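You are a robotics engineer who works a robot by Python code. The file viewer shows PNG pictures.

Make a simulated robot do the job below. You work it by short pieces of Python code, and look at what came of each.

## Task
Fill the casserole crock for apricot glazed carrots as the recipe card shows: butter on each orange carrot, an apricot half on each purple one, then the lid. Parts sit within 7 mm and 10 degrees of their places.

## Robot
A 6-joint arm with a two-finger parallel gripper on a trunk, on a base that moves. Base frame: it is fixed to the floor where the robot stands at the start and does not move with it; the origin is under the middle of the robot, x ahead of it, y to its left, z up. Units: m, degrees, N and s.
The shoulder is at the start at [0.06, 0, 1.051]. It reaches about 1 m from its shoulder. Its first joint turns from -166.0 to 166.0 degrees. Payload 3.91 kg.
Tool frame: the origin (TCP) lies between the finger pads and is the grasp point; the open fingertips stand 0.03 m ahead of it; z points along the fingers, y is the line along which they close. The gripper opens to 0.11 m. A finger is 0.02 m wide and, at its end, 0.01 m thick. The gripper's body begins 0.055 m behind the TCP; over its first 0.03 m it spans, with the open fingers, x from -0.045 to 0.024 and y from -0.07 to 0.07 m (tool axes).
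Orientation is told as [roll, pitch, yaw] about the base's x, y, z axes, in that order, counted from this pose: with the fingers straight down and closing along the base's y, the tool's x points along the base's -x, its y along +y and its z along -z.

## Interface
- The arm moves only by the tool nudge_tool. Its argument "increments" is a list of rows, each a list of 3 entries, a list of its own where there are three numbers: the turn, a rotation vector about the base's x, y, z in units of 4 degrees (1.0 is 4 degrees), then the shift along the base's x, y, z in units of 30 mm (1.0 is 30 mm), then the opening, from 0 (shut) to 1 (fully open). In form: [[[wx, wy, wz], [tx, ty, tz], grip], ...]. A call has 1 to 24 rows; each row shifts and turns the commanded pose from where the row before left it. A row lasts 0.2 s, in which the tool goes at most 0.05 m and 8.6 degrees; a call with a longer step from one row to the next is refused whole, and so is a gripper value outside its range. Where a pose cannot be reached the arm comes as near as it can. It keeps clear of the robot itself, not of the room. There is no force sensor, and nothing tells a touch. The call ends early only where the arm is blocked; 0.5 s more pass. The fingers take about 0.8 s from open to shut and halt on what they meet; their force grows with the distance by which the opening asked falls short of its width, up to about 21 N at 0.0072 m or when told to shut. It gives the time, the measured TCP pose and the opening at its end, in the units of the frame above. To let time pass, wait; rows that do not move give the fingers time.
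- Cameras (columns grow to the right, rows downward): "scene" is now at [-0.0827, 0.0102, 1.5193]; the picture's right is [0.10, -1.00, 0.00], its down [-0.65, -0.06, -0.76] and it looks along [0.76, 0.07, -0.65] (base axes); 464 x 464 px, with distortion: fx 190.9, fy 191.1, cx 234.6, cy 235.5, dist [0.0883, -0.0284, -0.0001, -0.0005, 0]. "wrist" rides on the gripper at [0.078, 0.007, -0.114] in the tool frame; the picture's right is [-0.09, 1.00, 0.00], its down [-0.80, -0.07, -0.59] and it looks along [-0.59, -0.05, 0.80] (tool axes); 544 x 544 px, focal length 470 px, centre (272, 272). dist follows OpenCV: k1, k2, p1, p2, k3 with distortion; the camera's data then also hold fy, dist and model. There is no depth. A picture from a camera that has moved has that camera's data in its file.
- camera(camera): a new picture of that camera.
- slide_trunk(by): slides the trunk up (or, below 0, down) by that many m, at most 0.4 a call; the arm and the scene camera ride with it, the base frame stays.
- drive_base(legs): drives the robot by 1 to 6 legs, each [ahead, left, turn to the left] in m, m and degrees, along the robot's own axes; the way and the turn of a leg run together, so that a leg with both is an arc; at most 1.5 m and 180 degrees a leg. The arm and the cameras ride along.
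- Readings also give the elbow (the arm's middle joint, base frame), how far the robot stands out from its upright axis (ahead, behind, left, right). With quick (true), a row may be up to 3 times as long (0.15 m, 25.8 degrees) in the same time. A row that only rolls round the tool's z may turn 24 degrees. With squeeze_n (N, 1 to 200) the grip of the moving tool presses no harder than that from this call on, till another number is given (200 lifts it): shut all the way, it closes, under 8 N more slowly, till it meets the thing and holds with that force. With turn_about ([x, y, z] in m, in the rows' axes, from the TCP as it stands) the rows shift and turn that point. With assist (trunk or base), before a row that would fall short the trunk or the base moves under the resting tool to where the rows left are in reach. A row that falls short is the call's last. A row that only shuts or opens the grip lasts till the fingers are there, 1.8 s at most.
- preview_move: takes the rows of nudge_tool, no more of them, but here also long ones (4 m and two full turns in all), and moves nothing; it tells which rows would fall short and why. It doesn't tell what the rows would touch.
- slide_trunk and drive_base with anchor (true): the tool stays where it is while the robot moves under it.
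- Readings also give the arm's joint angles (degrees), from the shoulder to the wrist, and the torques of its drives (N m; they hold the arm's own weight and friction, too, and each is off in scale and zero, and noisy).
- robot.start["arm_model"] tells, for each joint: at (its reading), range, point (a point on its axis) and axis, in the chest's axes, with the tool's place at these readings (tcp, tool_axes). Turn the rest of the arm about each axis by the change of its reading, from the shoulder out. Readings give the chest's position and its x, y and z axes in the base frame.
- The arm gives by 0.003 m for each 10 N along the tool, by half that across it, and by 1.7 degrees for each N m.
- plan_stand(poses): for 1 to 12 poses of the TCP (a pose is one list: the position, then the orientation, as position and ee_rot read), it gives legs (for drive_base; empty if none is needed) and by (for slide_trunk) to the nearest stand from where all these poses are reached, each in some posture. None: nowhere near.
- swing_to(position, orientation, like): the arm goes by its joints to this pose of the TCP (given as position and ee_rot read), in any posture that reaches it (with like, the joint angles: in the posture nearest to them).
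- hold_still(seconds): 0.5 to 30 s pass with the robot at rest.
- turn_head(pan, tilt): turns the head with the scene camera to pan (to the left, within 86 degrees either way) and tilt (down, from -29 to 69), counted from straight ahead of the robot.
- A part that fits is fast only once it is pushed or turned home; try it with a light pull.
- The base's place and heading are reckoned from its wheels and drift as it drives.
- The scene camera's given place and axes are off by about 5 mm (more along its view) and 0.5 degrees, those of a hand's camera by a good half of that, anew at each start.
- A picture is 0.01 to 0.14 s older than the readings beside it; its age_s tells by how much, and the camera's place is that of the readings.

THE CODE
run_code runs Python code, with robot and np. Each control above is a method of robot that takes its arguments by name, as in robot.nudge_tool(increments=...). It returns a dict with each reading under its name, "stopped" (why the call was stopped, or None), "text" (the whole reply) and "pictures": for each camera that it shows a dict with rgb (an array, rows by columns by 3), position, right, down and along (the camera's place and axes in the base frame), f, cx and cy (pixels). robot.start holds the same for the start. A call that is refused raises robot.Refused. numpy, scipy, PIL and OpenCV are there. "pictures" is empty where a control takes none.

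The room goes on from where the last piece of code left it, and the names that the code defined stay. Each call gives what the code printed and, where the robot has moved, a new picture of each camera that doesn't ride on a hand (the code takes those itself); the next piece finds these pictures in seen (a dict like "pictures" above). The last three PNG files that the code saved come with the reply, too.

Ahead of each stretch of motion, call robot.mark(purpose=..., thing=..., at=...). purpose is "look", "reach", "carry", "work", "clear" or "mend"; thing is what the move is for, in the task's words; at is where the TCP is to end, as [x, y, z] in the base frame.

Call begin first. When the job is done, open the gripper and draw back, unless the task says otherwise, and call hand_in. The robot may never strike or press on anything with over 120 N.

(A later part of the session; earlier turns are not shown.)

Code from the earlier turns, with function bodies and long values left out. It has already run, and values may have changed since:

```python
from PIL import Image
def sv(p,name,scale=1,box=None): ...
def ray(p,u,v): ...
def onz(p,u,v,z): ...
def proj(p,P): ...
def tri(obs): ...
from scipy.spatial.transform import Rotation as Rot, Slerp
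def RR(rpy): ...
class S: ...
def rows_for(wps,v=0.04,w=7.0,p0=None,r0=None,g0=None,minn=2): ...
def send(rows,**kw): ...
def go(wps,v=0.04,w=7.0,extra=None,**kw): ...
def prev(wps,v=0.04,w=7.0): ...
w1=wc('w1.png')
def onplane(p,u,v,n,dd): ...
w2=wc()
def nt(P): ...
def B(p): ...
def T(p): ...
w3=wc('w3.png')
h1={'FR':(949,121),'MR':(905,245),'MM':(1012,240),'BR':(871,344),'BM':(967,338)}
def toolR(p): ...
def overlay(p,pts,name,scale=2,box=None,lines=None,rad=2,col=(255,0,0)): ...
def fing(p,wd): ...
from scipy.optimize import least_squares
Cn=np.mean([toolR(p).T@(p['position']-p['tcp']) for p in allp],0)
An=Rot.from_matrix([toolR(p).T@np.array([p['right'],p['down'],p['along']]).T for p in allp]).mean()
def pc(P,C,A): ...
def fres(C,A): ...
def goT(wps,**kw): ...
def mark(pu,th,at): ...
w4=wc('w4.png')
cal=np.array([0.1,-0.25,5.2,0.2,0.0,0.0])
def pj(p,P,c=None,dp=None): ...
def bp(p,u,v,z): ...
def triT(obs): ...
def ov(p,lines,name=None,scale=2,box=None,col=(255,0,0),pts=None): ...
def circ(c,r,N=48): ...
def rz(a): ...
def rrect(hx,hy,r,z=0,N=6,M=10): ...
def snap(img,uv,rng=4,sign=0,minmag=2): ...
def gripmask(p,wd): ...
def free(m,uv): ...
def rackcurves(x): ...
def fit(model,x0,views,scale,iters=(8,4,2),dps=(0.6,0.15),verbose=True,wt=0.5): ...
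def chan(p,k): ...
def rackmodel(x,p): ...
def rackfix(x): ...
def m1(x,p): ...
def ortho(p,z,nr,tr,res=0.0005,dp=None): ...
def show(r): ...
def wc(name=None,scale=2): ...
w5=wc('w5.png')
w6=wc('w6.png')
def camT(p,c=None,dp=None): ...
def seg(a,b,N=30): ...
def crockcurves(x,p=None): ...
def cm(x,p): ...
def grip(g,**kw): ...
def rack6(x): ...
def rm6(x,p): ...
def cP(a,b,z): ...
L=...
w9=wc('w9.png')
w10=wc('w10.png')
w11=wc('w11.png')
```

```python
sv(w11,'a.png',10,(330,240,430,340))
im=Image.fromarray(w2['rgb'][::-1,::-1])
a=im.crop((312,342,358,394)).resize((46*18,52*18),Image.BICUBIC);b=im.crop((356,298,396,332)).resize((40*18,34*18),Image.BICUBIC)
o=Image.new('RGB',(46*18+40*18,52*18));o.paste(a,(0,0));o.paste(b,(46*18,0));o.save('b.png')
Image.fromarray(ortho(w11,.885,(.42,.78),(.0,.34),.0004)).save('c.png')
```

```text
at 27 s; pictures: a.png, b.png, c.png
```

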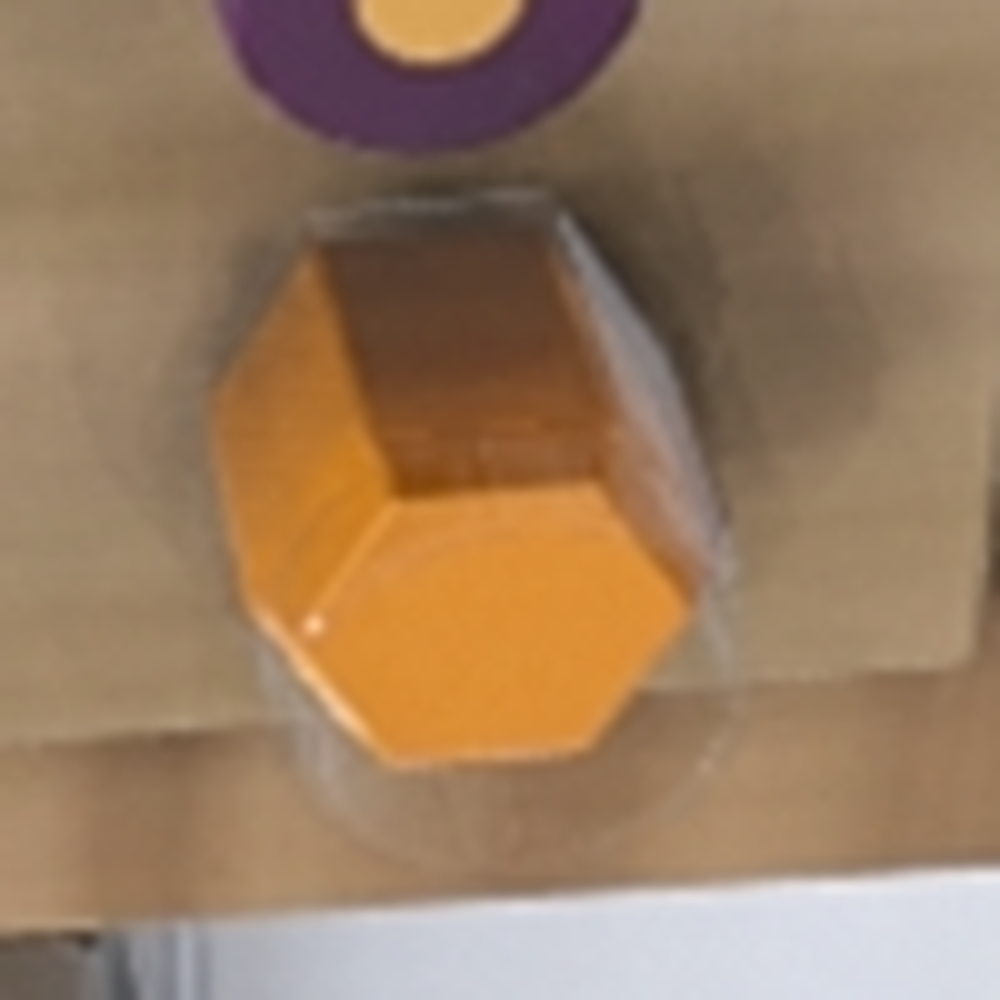

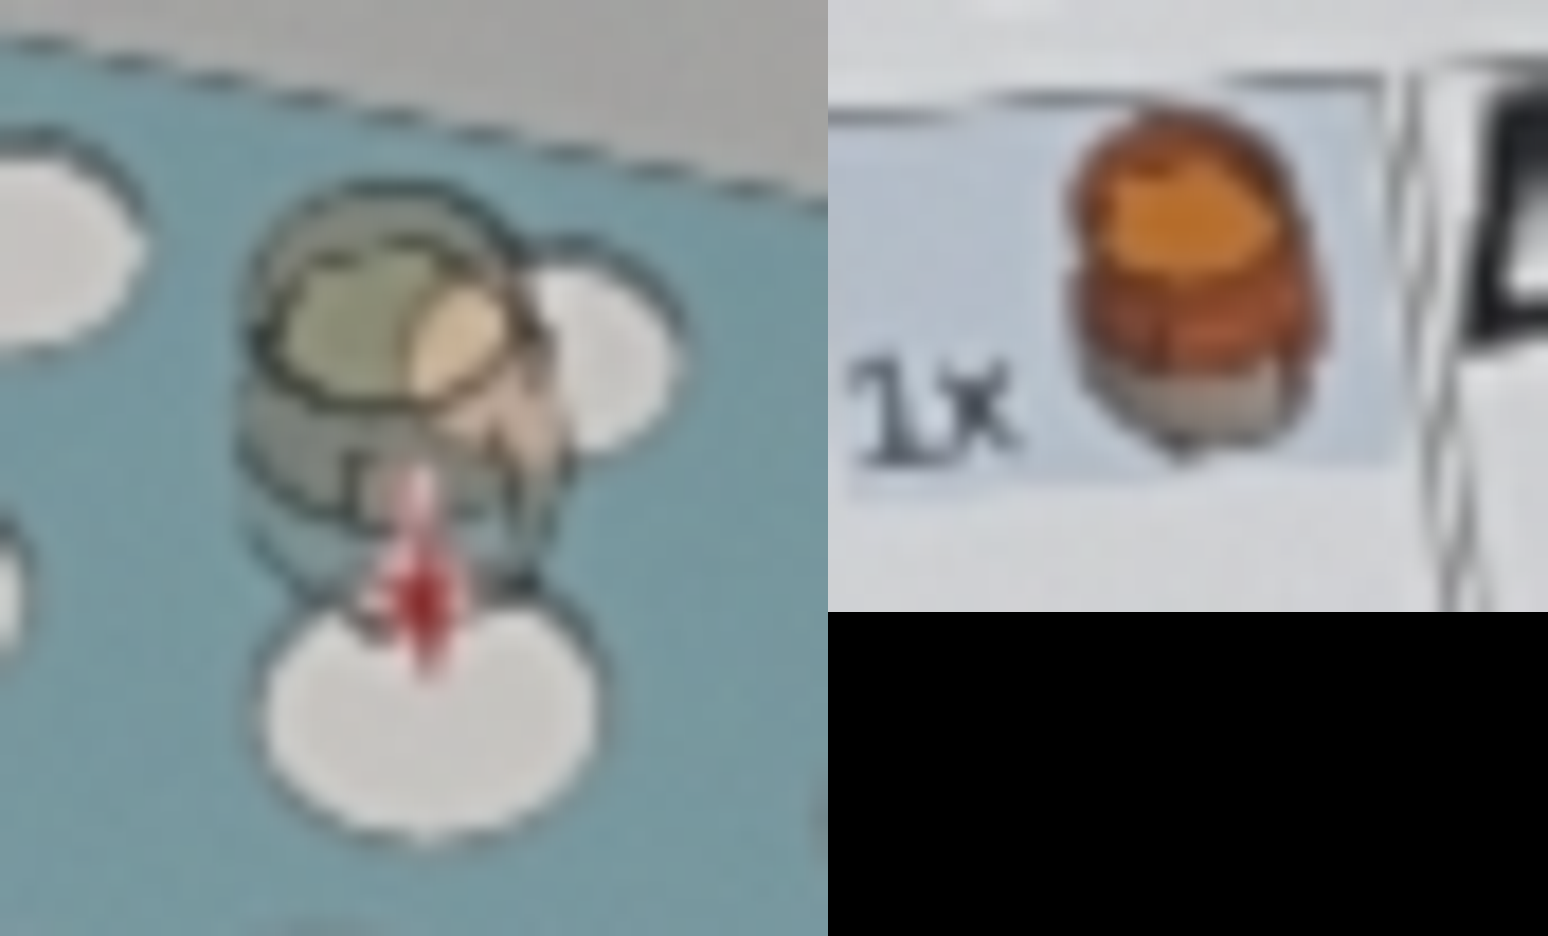

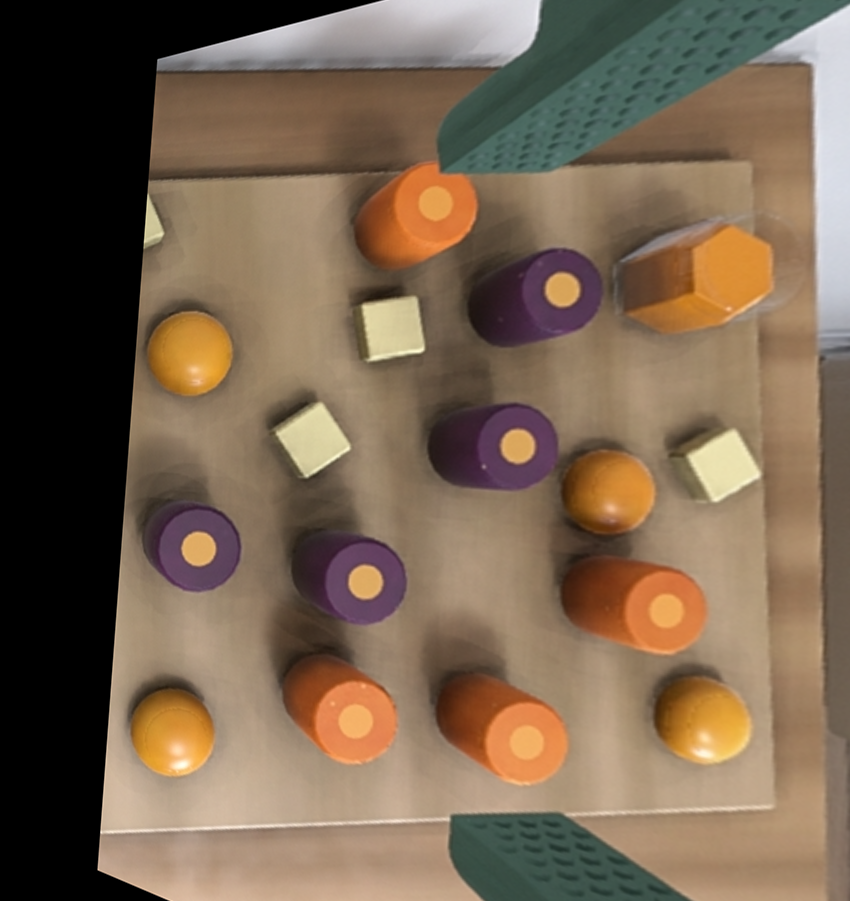

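```python
for nm,a_,b_ in [('P1 core',(141,389),(445,110)),('P2 core',(22,377),(433,313)),('butter1 top',(90,403),(589,241)),('butter2 top',(70,452),(716,320)),('apricot',(104,235),(209,92)),('board FL?',(152,147),None)]:
    if b_: print(nm,triT([(w1,a_[0]/2,a_[1]/2),(w11,b_[0]/2,b_[1]/2)]))
cores={'P1':(445,110),'P2':(433,313),'P3':(591,449),'P4':(748,477),'O1':(279,313),'O2':(297,475),'O3':(446,576),'O4':(849,356)}
def carcurves(x,p):
    cx,cy,zt,r,rc,zb=x;C,A=camT(p);d=np.arctan2(C[1]-cy,C[0]-cx)
    arc=lambda a0,a1,z,rr,N:np.c_[cx+rr*np.cos(d+np.radians(np.linspace(a0,a1,N))),cy+rr*np.sin(d+np.radians(np.linspace(a0,a1,N))),np.full(N,z)]
    al=np.degrees(np.arccos(min(1,r/np.hypot(C[0]-cx,C[1]-cy))))
    sd=lambda s:np.c_[np.full(10,cx+r*np.cos(d+s*np.radians(al))),np.full(10,cy+r*np.sin(d+s*np.radians(al))),np.linspace(zb+.003,zt-.003,10)]
    return [circ((cx,cy,zt),rc,24),arc(95,265,zt-.0003,r,24),arc(-75,75,zb,r,20),sd(1),sd(-1)]
def chroma(p):
    if 'chroma' not in p:
        I=p['rgb'].astype(float)+8;Lg=np.log(I);p['chroma']=np.dstack([Lg[...,0]-Lg[...,1],Lg[...,1]-Lg[...,2],0.35*Lg.mean(2)])*100
    return p['chroma']
def carmodel(x,p): return [(c,chroma(p),0,None) for c in carcurves(x,p)]
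CAR={};LL=[];EE=[]
for k,uv in cores.items():
    c=bp(w11,uv[0]/2,uv[1]/2,.921)
    x,E=fit(carmodel,[c[0],c[1],.921,.015,.006,.884],[w11],[.01,.01,.0001,.003,.002,.005],iters=(4,3,2),dps=(.01,.001),verbose=False)
    CAR[k]=x;LL+=carcurves(x,w11);EE+=list(E[0]);print(k,x.round(4))
ov(w11,LL,'a.png',3,(60,0,480,340),pts=EE);
```

```text
P1 core (array([0.5653, 0.2697, 0.9266]), [[-0.5, -0.0], [0.2, -0.9]])
P2 core (array([0.5535, 0.2114, 0.9265]), [[-0.5, 0.1], [0.1, -0.7]])
butter1 top (array([0.6039, 0.2205, 0.8992]), [[0.3, -0.0], [-0.1, 0.4]])
butter2 top (array([0.6465, 0.1903, 0.9   ]), [[0.1, -0.0], [-0.1, 0.2]])
apricot (array([0.4905, 0.2734, 0.8948]), [[0.1, 0.0], [-0.0, 0.1]])
P1 [0.5645 0.2678 0.921  0.0152 0.0064 0.8835]
P2 [0.5528 0.2088 0.921  0.0152 0.0064 0.8855]
P3 [0.601  0.1546 0.921  0.0152 0.0065 0.8866]
P4 [0.6565 0.1388 0.921  0.015  0.0066 0.8864]
O1 [0.5034 0.2122 0.921  0.0153 0.0061 0.886 ]
O2 [0.4959 0.1514 0.921  0.0151 0.006  0.8868]
O3 [0.5426 0.1018 0.921  0.0149 0.0061 0.8866]
O4 [0.6871 0.1834 0.921  0.0152 0.0061 0.8863]
at 27 s; pictures: a.png
```

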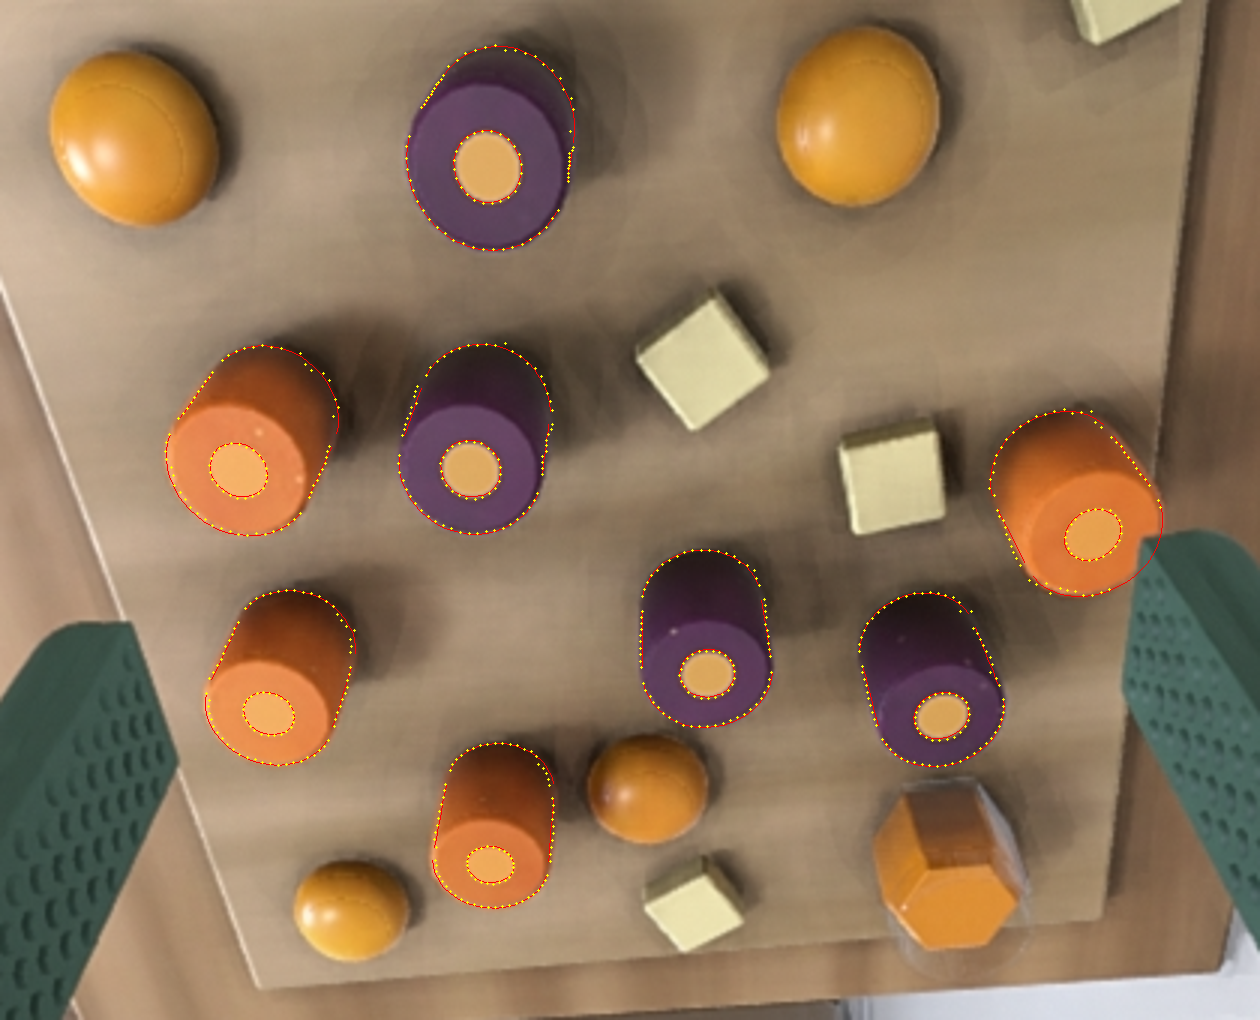

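```python
ZB=.890
V=np.array([(395,497),(600,482),(697,600),(588,745),(390,768)])/10+[330,240]
a=bp(w11,360.5,261.8,ZB);b=bp(w11,385,259.2,ZB);e=b-a;R_=np.linalg.norm(e);print(a,b,R_,np.degrees(np.arctan2(e[1],e[0])),'centre',(a+b)/2+np.array([e[1],-e[0],0])*.866)
for z in(.915,.92,.925):
    P=np.array([bp(w11,*v,z) for v in V]);c=(P[0]+P[3]+P[1]+P[4])/4;print(z,c.round(4),np.linalg.norm(P-c,axis=1).round(4),np.degrees(np.arctan2(*(P-c)[:,1::-1].T)).round(1))
for z in(.93,.935): print('neck',bp(w11,330+51,240+87,z),bp(w11,330+50,240+53,z))
```

```text
[0.65324474 0.0969227  0.89      ] [0.67323809 0.0980425  0.89      ] 0.02002468457063383 3.205706631577424 centre [0.66421116 0.08016836 0.89      ]
0.915 [0.6655 0.0731 0.915 ] [0.0164 0.0162 0.0163 0.016  0.0167] [ 121.5   62.2    5.3  -57.4 -117.1]
0.92 [0.6643 0.0773 0.92  ] [0.0161 0.0159 0.0161 0.0157 0.0164] [ 121.5   62.2    5.3  -57.4 -117.1]
0.925 [0.6631 0.0816 0.925 ] [0.0159 0.0156 0.0158 0.0155 0.0161] [ 121.5   62.2    5.3  -57.4 -117.1]
neck [0.66484967 0.06016175 0.93      ] [0.66189067 0.09538202 0.93      ]
neck [0.66361531 0.06490613 0.935     ] [0.6607096  0.09949215 0.935     ]
at 27 s; pictures: none, as the robot has not moved
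```

```python
mark('reach','glaze jar',[0.6635,0.080,0.933])
goT([([0.655,0.10,1.02],-8,0.55),([0.6635,0.080,0.985],2.5,0.46)])
w12=wc('w12.png')
```

```text
t 30.6 cmd [0.6635 0.08   0.985 ] [0.  0.  2.5] d(mm) [ 1.1  0.  -1.5] [0.3 0.1 0.2] w 0.0511 stop None 
   J [25.1, 58.9, 0.0, 43.2, 0.2, 78.0, -27.1] tq [-0.59, -35.9, 0.4, -13.32, -1.17, 0.09, -0.12]
   cam-cmd [ 1.8 -1.7 -0.8] [0.25 0.04 0.16]
at 31 s; pictures: scene, w12.png
```

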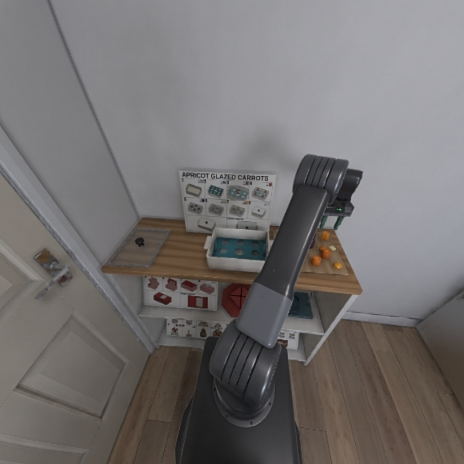

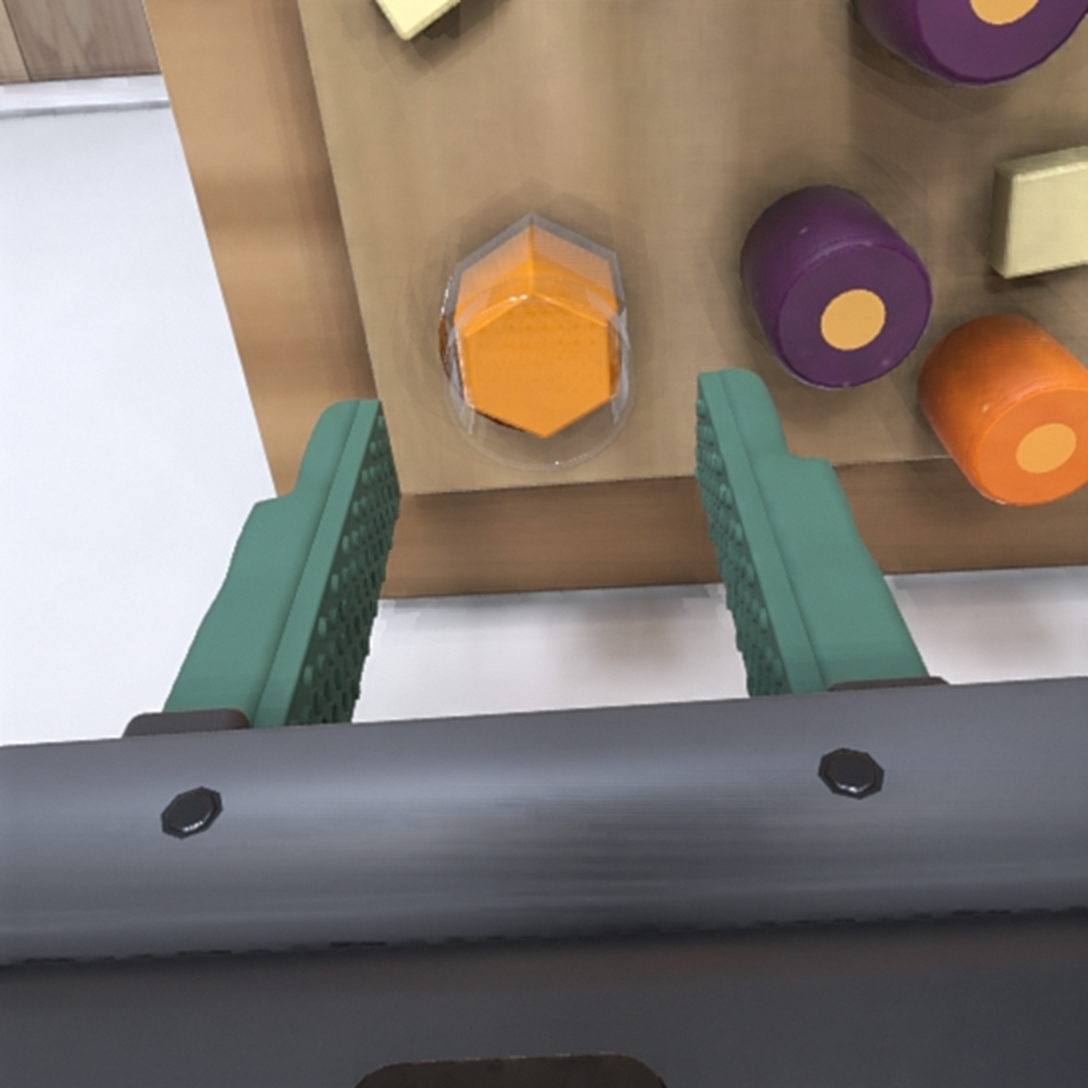

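```python
J12=np.array([(530,296),(607,327),(613,398),(544,438),(466,409),(461,334)])/2
J11={0:None}
# jam-top corners: index by direction (deg) in table axes
pairs={'122':(V[0],J12[1]),'62':(V[1],J12[2]),'2':(V[2],J12[3]),'-58':(V[3],J12[4]),'-118':(V[4],J12[5])}
Q=[]
for k,(a,b) in pairs.items():
    X,e=triT([(w11,*a),(w12,*b)]);print(k,X,e);Q.append(X)
Q=np.array(Q);print('centre',Q[[0,1,3,4]].mean(0))
print('P4',triT([(w11,374,238.5),(w12,853/2,319/2)]),'O4',triT([(w11,424.5,178),(w12,1046/2,447/2)]))
print('board corner',triT([(w11,853/2,612/2),(w12,401/2,494/2)]))
print('jar bottom 122',triT([(w11,360.5,261.8),(w12,620/2,255/2)]))
print('butter corners',triT([(w11,689/2,357/2),(w12,1010/2,175/2)]),triT([(w11,750/2,346/2),(w12,1003/2,277/2)]))
P=np.array([bp(w12,*v,.923) for v in J12]);c=P.mean(0);print(c,np.linalg.norm(P-c,axis=1).round(4),np.degrees(np.arctan2(*(P-c)[:,1::-1].T)).round(1))
P=np.array([bp(w12,u/2,v/2,.889) for u,v in [(456,266),(532,212),(620,255)]]);print(P, np.linalg.norm(P-c*[1,1,0]-[0,0,.889],axis=1))
sv(w12,'a.png',8,(205,95,330,245))
```

```text
122 [0.6566 0.0928 0.9231] [[1.7, 0.7], [0.8, -3.7]]
62 [0.6717 0.0939 0.9239] [[1.3, 0.6], [0.6, -2.6]]
2 [0.6809 0.0798 0.9222] [[1.5, 0.8], [0.8, -3.1]]
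-58 [0.6738 0.0642 0.9213] [[1.6, 0.8], [0.8, -3.4]]
-118 [0.6572 0.0648 0.9229] [[1.2, 0.5], [0.5, -2.7]]
centre [0.664825 0.078925 0.9228  ]
P4 (array([0.6574, 0.1396, 0.9229]), [[1.6, 0.5], [0.8, -3.1]]) O4 (array([0.6877, 0.1842, 0.9228]), [[1.4, 0.5], [0.7, -2.3]])
board corner (array([0.7155, 0.0415, 0.8877]), [[1.4, 0.8], [0.7, -2.5]])
jar bottom 122 (array([0.6541, 0.0974, 0.8914]), [[1.3, 0.4], [0.5, -2.7]])
butter corners (array([0.6392, 0.1753, 0.8966]), [[1.8, 0.3], [1.0, -3.5]]) (array([0.6603, 0.1785, 0.8977]), [[1.4, 0.3], [0.8, -2.5]])
[0.66622877 0.0787143  0.923     ] [0.0149 0.016  0.0166 0.0157 0.0169 0.0163] [-177.7  120.4   64.7    2.7  -60.8 -119.1]
[[0.65698749 0.06119025 0.889     ]
 [0.64598892 0.07854569 0.889     ]
 [0.65610532 0.09738132 0.889     ]] [0.01981145 0.02024055 0.02123539]
at 31 s; pictures: a.png
```

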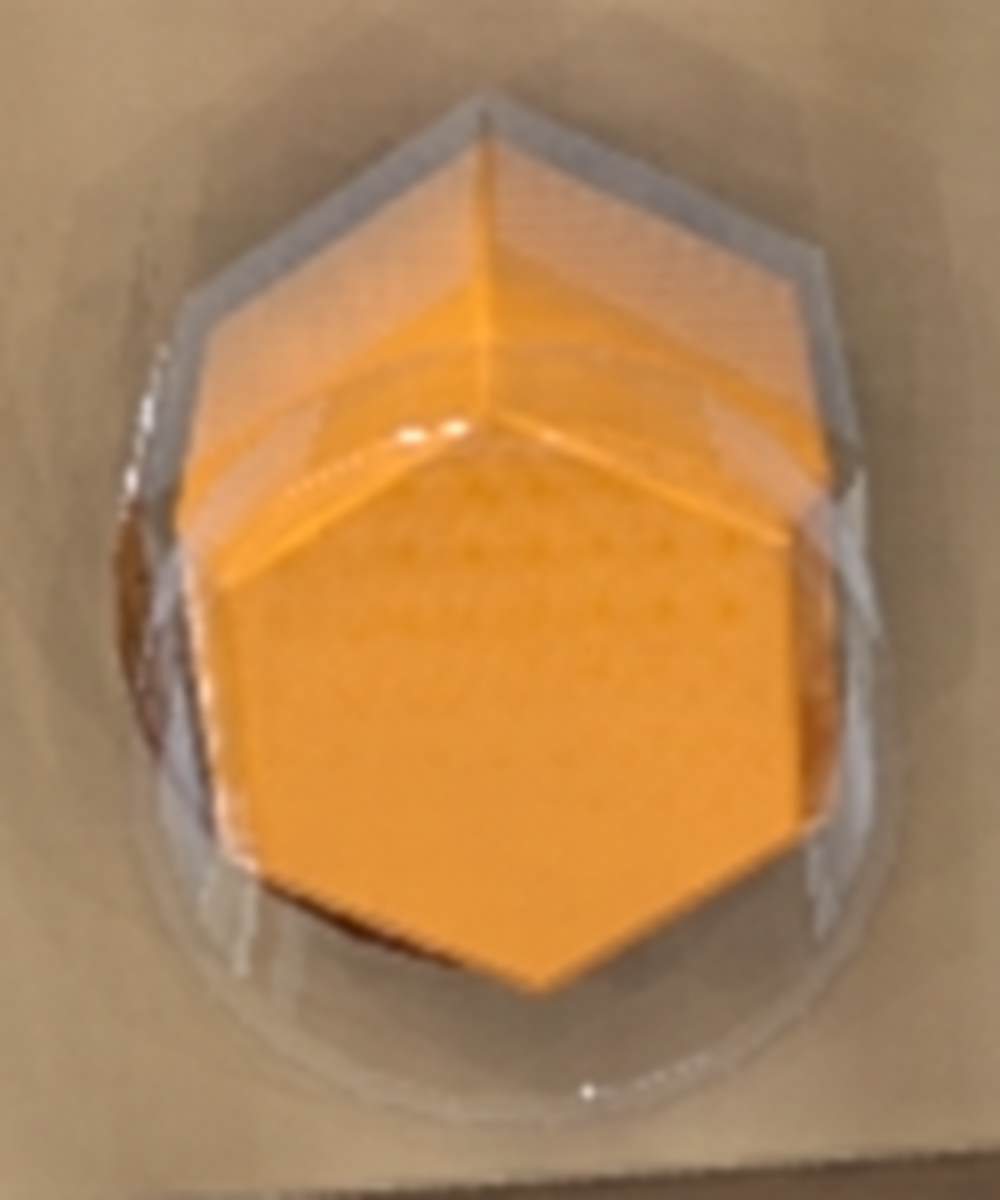

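```python
OBS=[]  # (point name, picture, u, v, sigma px)
def rackobs(p,x0,tag):
    x,E=fit(rm6,x0,[p],[.02,.02,.02,5,5,5],iters=(8,4,2),dps=(.01,.001),verbose=False)
    Rm=rz(x[3])@Rot.from_euler('xy',x[4:6],degrees=True).as_matrix();m=gripmask(p,p.get('wd',.11))
    for i in(-1,0,1):
        for j in(-1,0,1):
            uv=pj(p,Rm@np.array([i*.07,j*.055,0])+x[:3])[0]
            if 0<uv[0]<544 and 0<uv[1]<350: OBS.append((f'{tag}{i}{j}',p,uv[0],uv[1],.5))
for p in(w3,w4,w5,w6): rackobs(p,[.519,.733,.8897,.9,0,0],'r')
for k,uv in h1.items(): OBS.append(('r'+{'F':'-1','M':'0','B':'1'}[k[0]]+{'R':'-1','M':'0','L':'1'}[k[1]],w1,*pj(w1,rz(.95)@np.array([{'F':-.07,'M':0,'B':.07}[k[0]],{'R':-.055,'M':0,'L':.055}[k[1]],0])+[.519,.733,.8898])[0],.5))
for k,(a,b) in pairs.items(): OBS+=[('jam'+k,w11,*a,.8),('jam'+k,w12,*b,.8)]
for k in cores: OBS.append((k,w11,*pj(w11,CAR[k][:3])[0],.3))
OBS+=[('P4',w12,853/2,319/2,.4),('O4',w12,1046/2,447/2,.4),('bc',w11,853/2,612/2,1),('bc',w12,401/2,494/2,1),('P1',w1,70.5,194.5,.5),('P2',w1,11,188.5,.5)]
def BA(verbose=True):
    global cal
    from collections import Counter
    cnt=Counter(o[0] for o in OBS);ob=[o for o in OBS if cnt[o[0]]>1 or o[0] in cores]
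    names=sorted({o[0] for o in ob});views=[]
    for o in ob:
        if not any(o[1] is v for v in views): views.append(o[1])
    vi=[[o[1] is v for v in views].index(True) for o in ob];ni=[names.index(o[0]) for o in ob];UV=np.array([o[2:4] for o in ob]);SG=np.array([o[4] for o in ob])
    X0=[]
    for nm in names:
        oo=[(o[1],o[2],o[3]) for o in ob if o[0]==nm]
        X0.append(bp(*oo[0],.924) if nm in cores else bp(*oo[0],.89) if nm[0]=='r' else triT(oo)[0])
    X0=np.array(X0);c0=np.array([0.1,-0.25,5.2,0.2,0,0]);nv=len(views)
    sd=np.array([([5,5,1,.2,.2,.6] if 'reg' in v else [.7,.7,.7,.12,.12,.12]) for v in views])
    ci=[i for i,nm in enumerate(names) if nm in cores]
    def res(y):
        c=c0+y[:6];dp=y[6:6+6*nv].reshape(nv,6);X=X0+y[6+6*nv:-1].reshape(-1,3)/1000
        CA=[camT(v,c,dp[i]) for i,v in enumerate(views)];C=np.array([a[0] for a in CA])[vi];A=np.array([a[1] for a in CA])[vi]
        q=np.einsum('ni,nij->nj',X[ni]-C,A);uv=q[:,:2]/q[:,2:]*469.5+272
        fr=fres(Cn+c[:3]/1000,An*Rot.from_rotvec(np.radians(c[3:])))
        return np.r_[((uv-UV)/SG[:,None]).ravel(),(dp/sd).ravel(),fr/4,c[3:]/.35,y[:2]/2,y[2]/.3,(X[ci,2]-.924-y[-1]/1000)/.0002]
    s=least_squares(res,np.zeros(6+6*nv+3*len(names)+1),loss='soft_l1',f_scale=2)
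    y=s.x;cov=np.linalg.pinv(s.jac.T@s.jac);X=X0+y[6+6*nv:-1].reshape(-1,3)/1000
    if verbose: print('cal',(c0+y[:6]).round(2),'sd',np.sqrt(np.diag(cov))[:6].round(2),'carrot top',.924+y[-1]/1000,'\n',y[6:6+6*nv].reshape(nv,6).round(2))
    return c0+y[:6],dict(zip(names,X))
cnew,PT=BA()
for k,v in PT.items(): print(k,v.round(4))
```

```text
cal [ 0.98 -0.04  5.19 -0.    0.05  0.14] sd [0.76 0.73 0.29 0.19 0.18 0.17] carrot top 0.9240197417889384 
 [[ 0.16 -0.64  0.15 -0.09 -0.05 -0.08]
 [-0.29  1.43  0.15  0.11  0.02  0.06]
 [ 0.08 -0.1  -0.08 -0.01 -0.   -0.  ]
 [ 0.06 -0.35 -0.16 -0.03  0.   -0.02]
 [-1.38 -1.25 -0.16 -0.03  0.08  0.03]
 [ 0.43 -0.01  0.11 -0.02 -0.06  0.05]
 [-0.4   0.06 -0.08  0.01  0.03 -0.  ]]
O1 [0.5056 0.213  0.924 ]
O2 [0.4981 0.1527 0.924 ]
O3 [0.5443 0.1033 0.924 ]
O4 [0.6878 0.1842 0.924 ]
P1 [0.5663 0.2681 0.924 ]
P2 [0.5546 0.2096 0.924 ]
P3 [0.6023 0.1557 0.924 ]
P4 [0.6575 0.1397 0.924 ]
bc [0.7158 0.0415 0.8887]
jam-118 [0.6572 0.065  0.9239]
jam-58 [0.6741 0.0643 0.9222]
jam122 [0.6568 0.093  0.9241]
jam2 [0.6812 0.0799 0.9231]
jam62 [0.6718 0.0941 0.9247]
r-1-1 [0.4495 0.6771 0.889 ]
r0-1 [0.5194 0.6781 0.8895]
r00 [0.5185 0.7331 0.8896]
r01 [0.5177 0.7882 0.8898]
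r1-1 [0.5893 0.6792 0.8896]
r10 [0.5884 0.7342 0.8899]
r11 [0.5877 0.7892 0.8898]
at 31 s; pictures: none, as the robot has not moved
```

```python
cal=cnew
goT([([0.6648,0.0795,0.96],2.3,0.45,0.025),([0.6648,0.0795,0.932],2.3,0.45,0.018)],extra=[0.0])
w13=wc('w13.png')
```

```text
t 32.5 cmd [0.6648 0.0795 0.932 ] [0.  0.  2.3] d(mm) [ 2.6 -0.6 -0.5] [0.1 0.3 0.1] w 0.0378 stop None 
   J [25.0, 62.5, 0.0, 45.1, 0.1, 72.6, -26.7] tq [-0.28, -36.7, 0.47, -12.91, -1.18, 0.1, -0.17]
   cam-cmd [ 2.4 -0.8 -1.8] [0.13 0.09 0.05]
at 33 s; pictures: scene, w13.png
```

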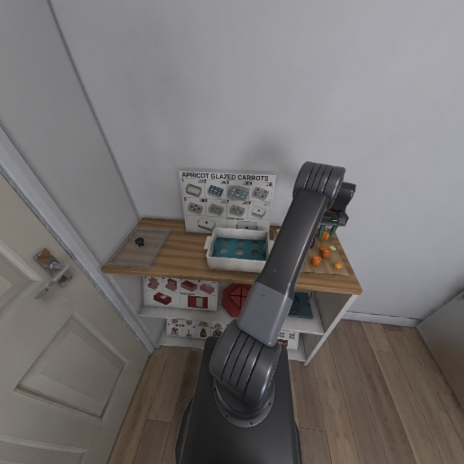

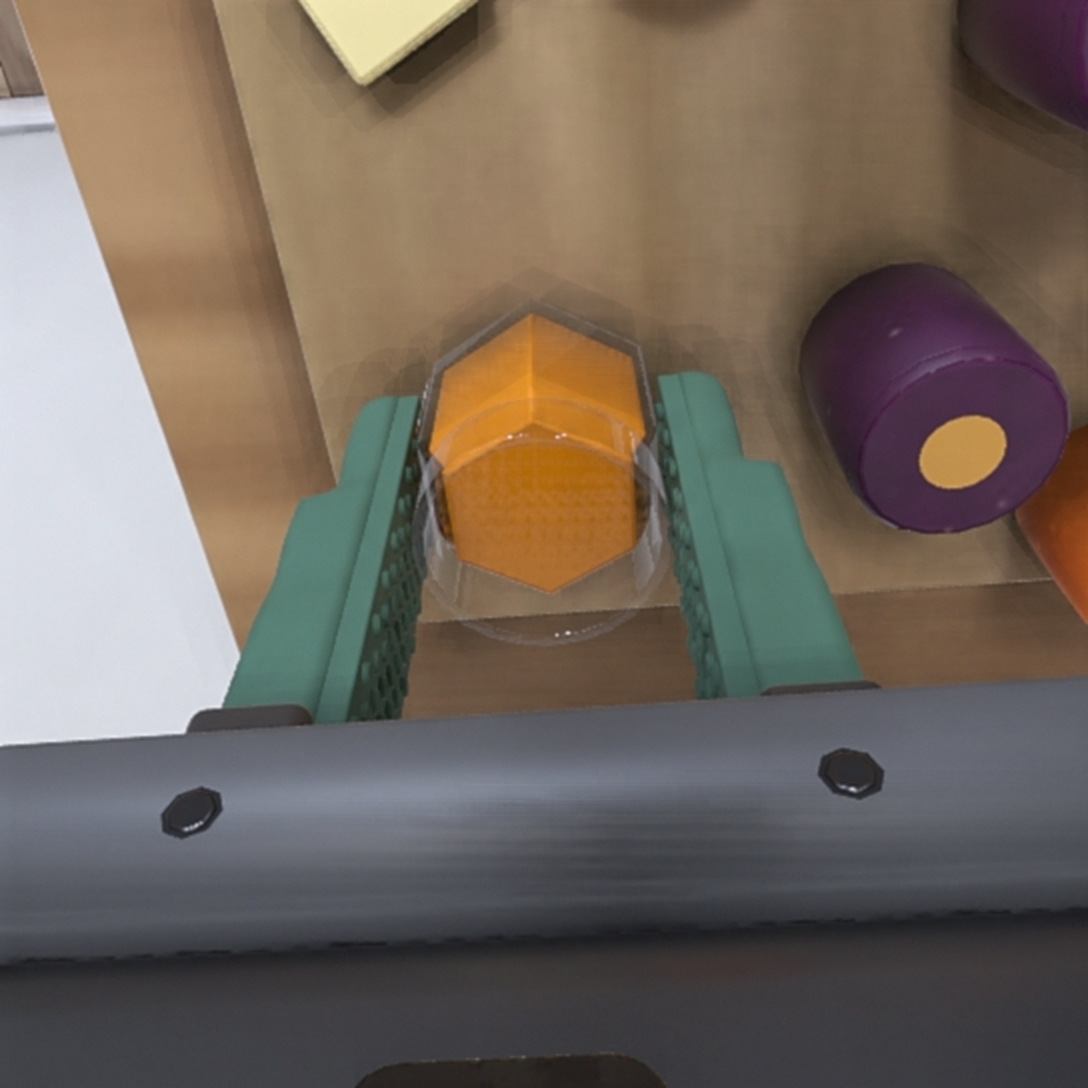

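```python
def tcpT(p):
    """best estimate of the TCP pose (table axes) that goes with picture p"""
    C,A=camT(p);Rt=A@(An*Rot.from_rotvec(np.radians(cal[3:]))).as_matrix().T
    return C-Rt@(Cn+cal[:3]/1000),Rt
P=np.array([bp(w13,u/2,v/2,.9235) for u,v in [(535,422),(632,459),(637,544),(552,592),(457,559),(446,474)]]);c=P.mean(0);print(c,np.linalg.norm(P-c,axis=1).round(4),np.degrees(np.arctan2(*(P-c)[:,1::-1].T)).round(1))
Pb=np.array([bp(w13,u/2,v/2,.889) for u,v in [(435,365),(535,300),(640,346)]]);print(Pb,Pb[0]+Pb[2]-Pb[1])
o,Rt=tcpT(w13);print('tcp',o,'in hand',Rt.T@(c-o),Rt.T@(Pb[0]+Pb[2]-Pb[1]-o))
x10,E=fit(rm6,[.5205,.4747,.8965,-89.05,0,0],[w10],[.02,.02,.02,5,5,5],iters=(6,4,2),dps=(.01,.001))
mark('carry','glaze jar into the middle hole',[0.521,0.476,0.936])
goT([([0.6648,0.0795,0.96],2.3,0,0.02),([0.655,0.10,1.015],2.2,0),([0.545,0.40,1.025],1.2,0),([0.5215,0.472,1.01],1,0),([0.521,0.476,0.975],0.8,0,0.03),([0.521,0.476,0.95],0.8,0,0.02)])
w14=wc('w14.png')
```

```text
[0.66517827 0.07948342 0.9235    ] [0.0152 0.0157 0.0157 0.0157 0.0161 0.0156] [-178.5  122.4   64.1    2.4  -59.  -117.7]
[[0.65686634 0.061092   0.889     ]
 [0.64592574 0.07918229 0.889     ]
 [0.65509494 0.09683909 0.889     ]] [0.66603554 0.0787488  0.889     ]
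tcp [0.66567347 0.0793707  0.93144404] in hand [0.00047299 0.00012126 0.00794527] [-0.00042806 -0.00069861  0.04244223]
n 158 med 0.35 x [0.5211, 0.4757, 0.8966, -89.2879, 0.0624, -0.0401] 
  sd [0.0, 0.0, 0.0001, 0.0337, 0.0815, 0.0765] 
  dp [[-0.0, 0.0, 0.0, -0.0, 0.0, 0.0]]
t 37.1 cmd [0.521 0.476 0.95 ] [0.  0.  0.8] d(mm) [2.  0.3 0. ] [0.  0.3 0. ] w 0.0378 stop None 
   J [-14.1, 36.1, 0.0, 94.6, 0.1, 49.4, 13.9] tq [-0.1, -22.57, 0.36, -10.11, -0.9, 0.14, -0.18]
   cam-cmd [ 2.  -1.3 -0.1] [-0.    0.12  0.05]
at 37 s; pictures: scene, w14.png
```

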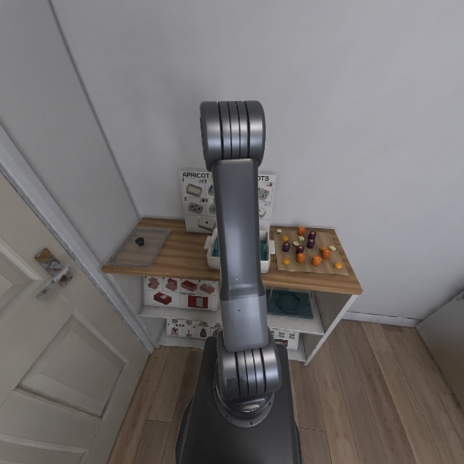

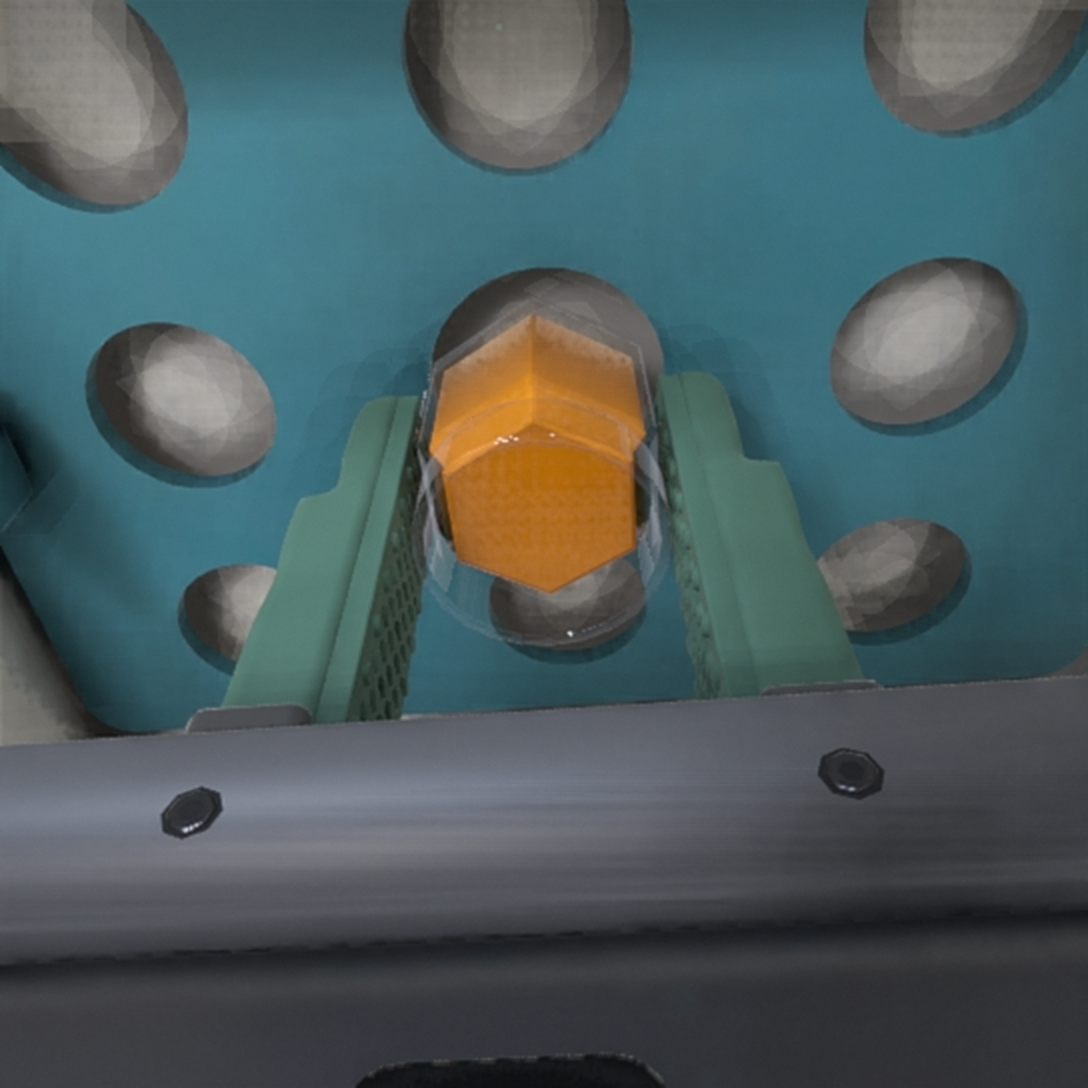

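```python
def teal(p):
    if 'teal' not in p:
        I=p['rgb'].astype(float)+6;p['teal']=np.clip(np.log(I[...,2]/I[...,0]),0.05,0.7)*100
    return p['teal']
HOLES={(i,j):(i*.055,j*.07) for i in(-1,0,1) for j in(-1,0,1)}   # i: front(-1)..back(+1), j: right(-1)..left(+1)
filled=set()
def holeP(x,k): return rz(x[3])@np.array([*HOLES[k],0])+x[:3]
def holecurves(x,p,skip=()):
    C,A=camT(p);L=[]
    for k in HOLES:
        if k in skip or k in filled: continue
        c=holeP(x,k);r=.0218 if k==(0,0) else .0175;d=np.arctan2(C[1]-c[1],C[0]-c[0])
        for a0,a1,z in[(-85,85,c[2]),(105,255,c[2]-x[4])]:
            a=d+np.radians(np.linspace(a0,a1,20));L.append(np.c_[c[0]+r*np.cos(a),c[1]+r*np.sin(a),np.full(20,z)])
    return L
def heldmask(p,uv):
    return ~((uv[:,0]>205)&(uv[:,0]<340)&(uv[:,1]>145))
def fitholes(p,x0,skip=(),zs=.003,name=None,ths=.0001):
    def m(x,p): return [(c,teal(p),0,heldmask(p,pj(p,c))) for c in holecurves(x,p,skip)]
    x,E=fit(m,x0,[p],[.01,.01,zs,2,ths],iters=(7,4,2),dps=(.01,.03))
    if name: ov(p,holecurves(x,p),name,pts=E[0])
    return x
xh=fitholes(w14,[.521,.4757,.8975,.8,.004],name='a.png',ths=.002)
o,Rt=tcpT(w14);print('tcp',o,'jar',o+Rt@[0,-.0003,.0424],'hole',holeP(xh,(0,0)))
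```

```text
n 193 med 0.24 x [0.5218, 0.4768, 0.8979, 0.546, 0.0038] 
  sd [0.0001, 0.0001, 0.0001, 0.0357, 0.0001] 
  dp [[-0.0, -0.0, -0.0, -0.01, -0.01, 0.0]]
tcp [0.52165405 0.47582446 0.94987471] jar [0.52155735 0.4755227  0.90747483] hole [0.52178322 0.47681286 0.89788887]
at 37 s; pictures: a.png
```

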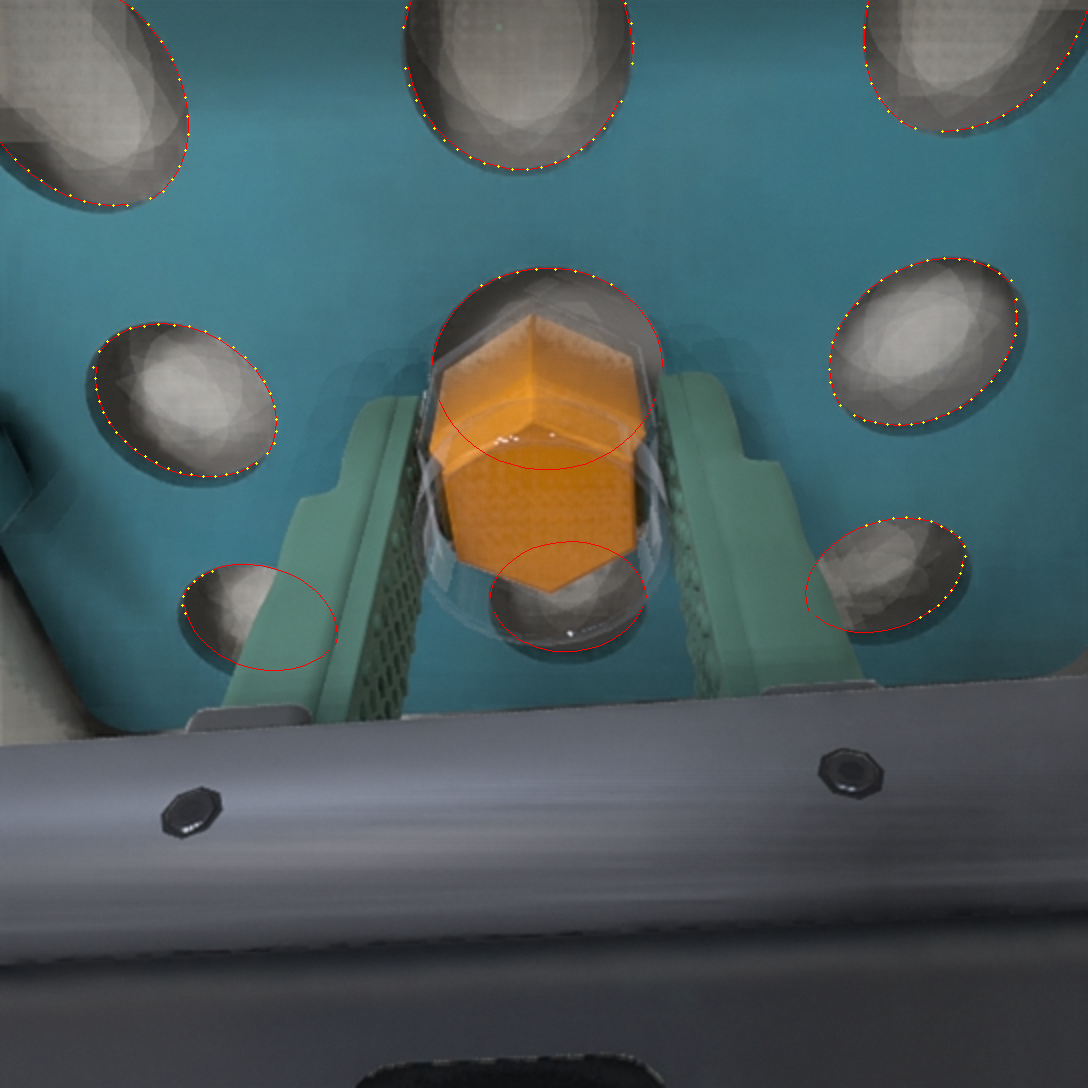

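```python
goT([([0.5212,0.4771,0.946],0.8,0,0.006),([0.5212,0.4771,0.935],0.8,0,0.006)])
w15=wc('w15.png')
x=fitholes(w15,xh);o,Rt=tcpT(w15);print('tcp',o,'rel to rack',(o-x[:3]).round(4))
```

```text
t 38.3 cmd [0.5212 0.4771 0.935 ] [0.  0.  0.8] d(mm) [ 1.5 -1.2 -1.2] [0.  0.3 0. ] w 0.0378 stop None 
   J [-14.2, 37.8, 0.0, 95.0, 0.1, 47.3, 14.0] tq [-0.6, -23.35, 0.47, -9.28, -0.99, 0.04, -0.12]
   cam-cmd [ 2.  -1.5 -1.5] [0.03 0.22 0.1 ]
n 177 med 0.24 x [0.5214, 0.4768, 0.8975, 0.5678, 0.0038] 
  sd [0.0001, 0.0001, 0.0001, 0.0352, 0.0001] 
  dp [[-0.0, -0.0, 0.0, -0.02, -0.01, -0.0]]
tcp [0.52167245 0.47664105 0.9342958 ] rel to rack [ 0.0002 -0.0002  0.0368]
at 38 s; pictures: scene, w15.png
```

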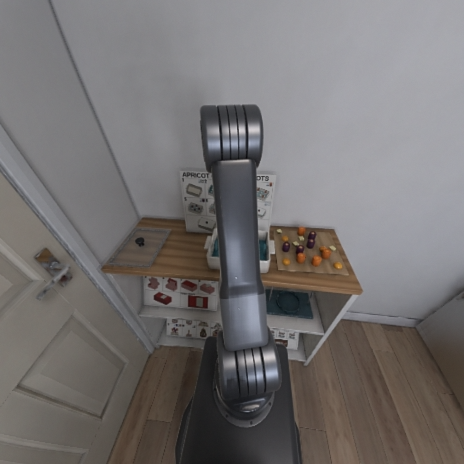

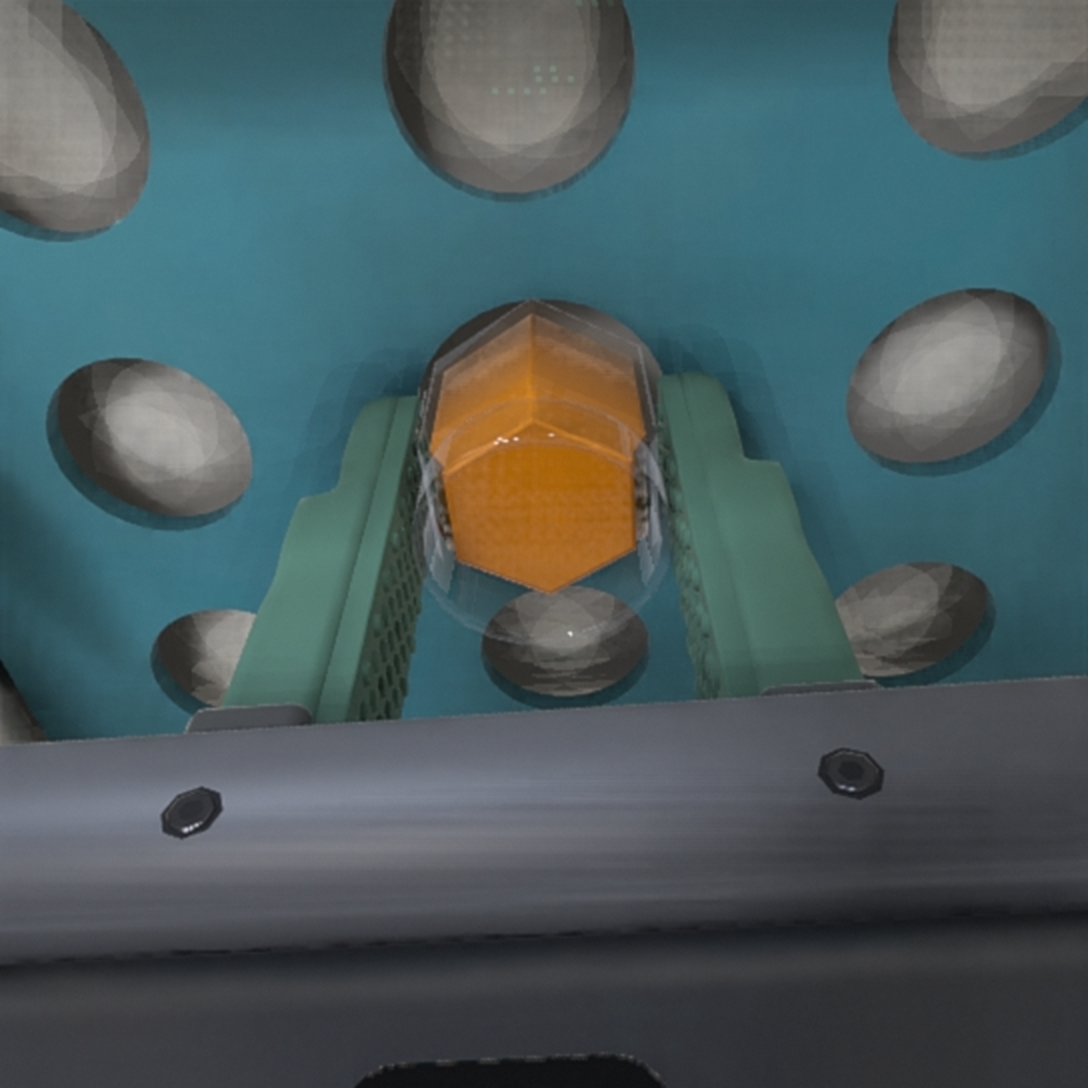

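```python
goT([([0.5211,0.4772,0.930],0.8,0,0.004)])
w16=wc('w16.png')
x=fitholes(w16,xh);o,Rt=tcpT(w16);print('tcp',o,'rel to rack',(o-x[:3]).round(4))
```

```text
t 39.1 cmd [0.5211 0.4772 0.93  ] [0.  0.  0.8] d(mm) [ 1.3 -1.3  0.1] [-0.1  0.2  0. ] w 0.0378 stop None 
   J [-14.3, 38.2, 0.0, 95.1, 0.1, 46.7, 14.1] tq [-0.61, -21.17, 0.17, -8.34, -0.83, -0.09, -0.16]
   cam-cmd [ 1.9 -1.7  0.7] [-0.    0.02  0.07]
n 176 med 0.23 x [0.5211, 0.4762, 0.8969, 0.5569, 0.0038] 
  sd [0.0001, 0.0001, 0.0001, 0.035, 0.0001] 
  dp [[-0.0, -0.0, 0.0, -0.01, -0.01, 0.0]]
tcp [0.5216807  0.47663412 0.93012105] rel to rack [0.0006 0.0005 0.0333]
at 39 s; pictures: scene, w16.png
```

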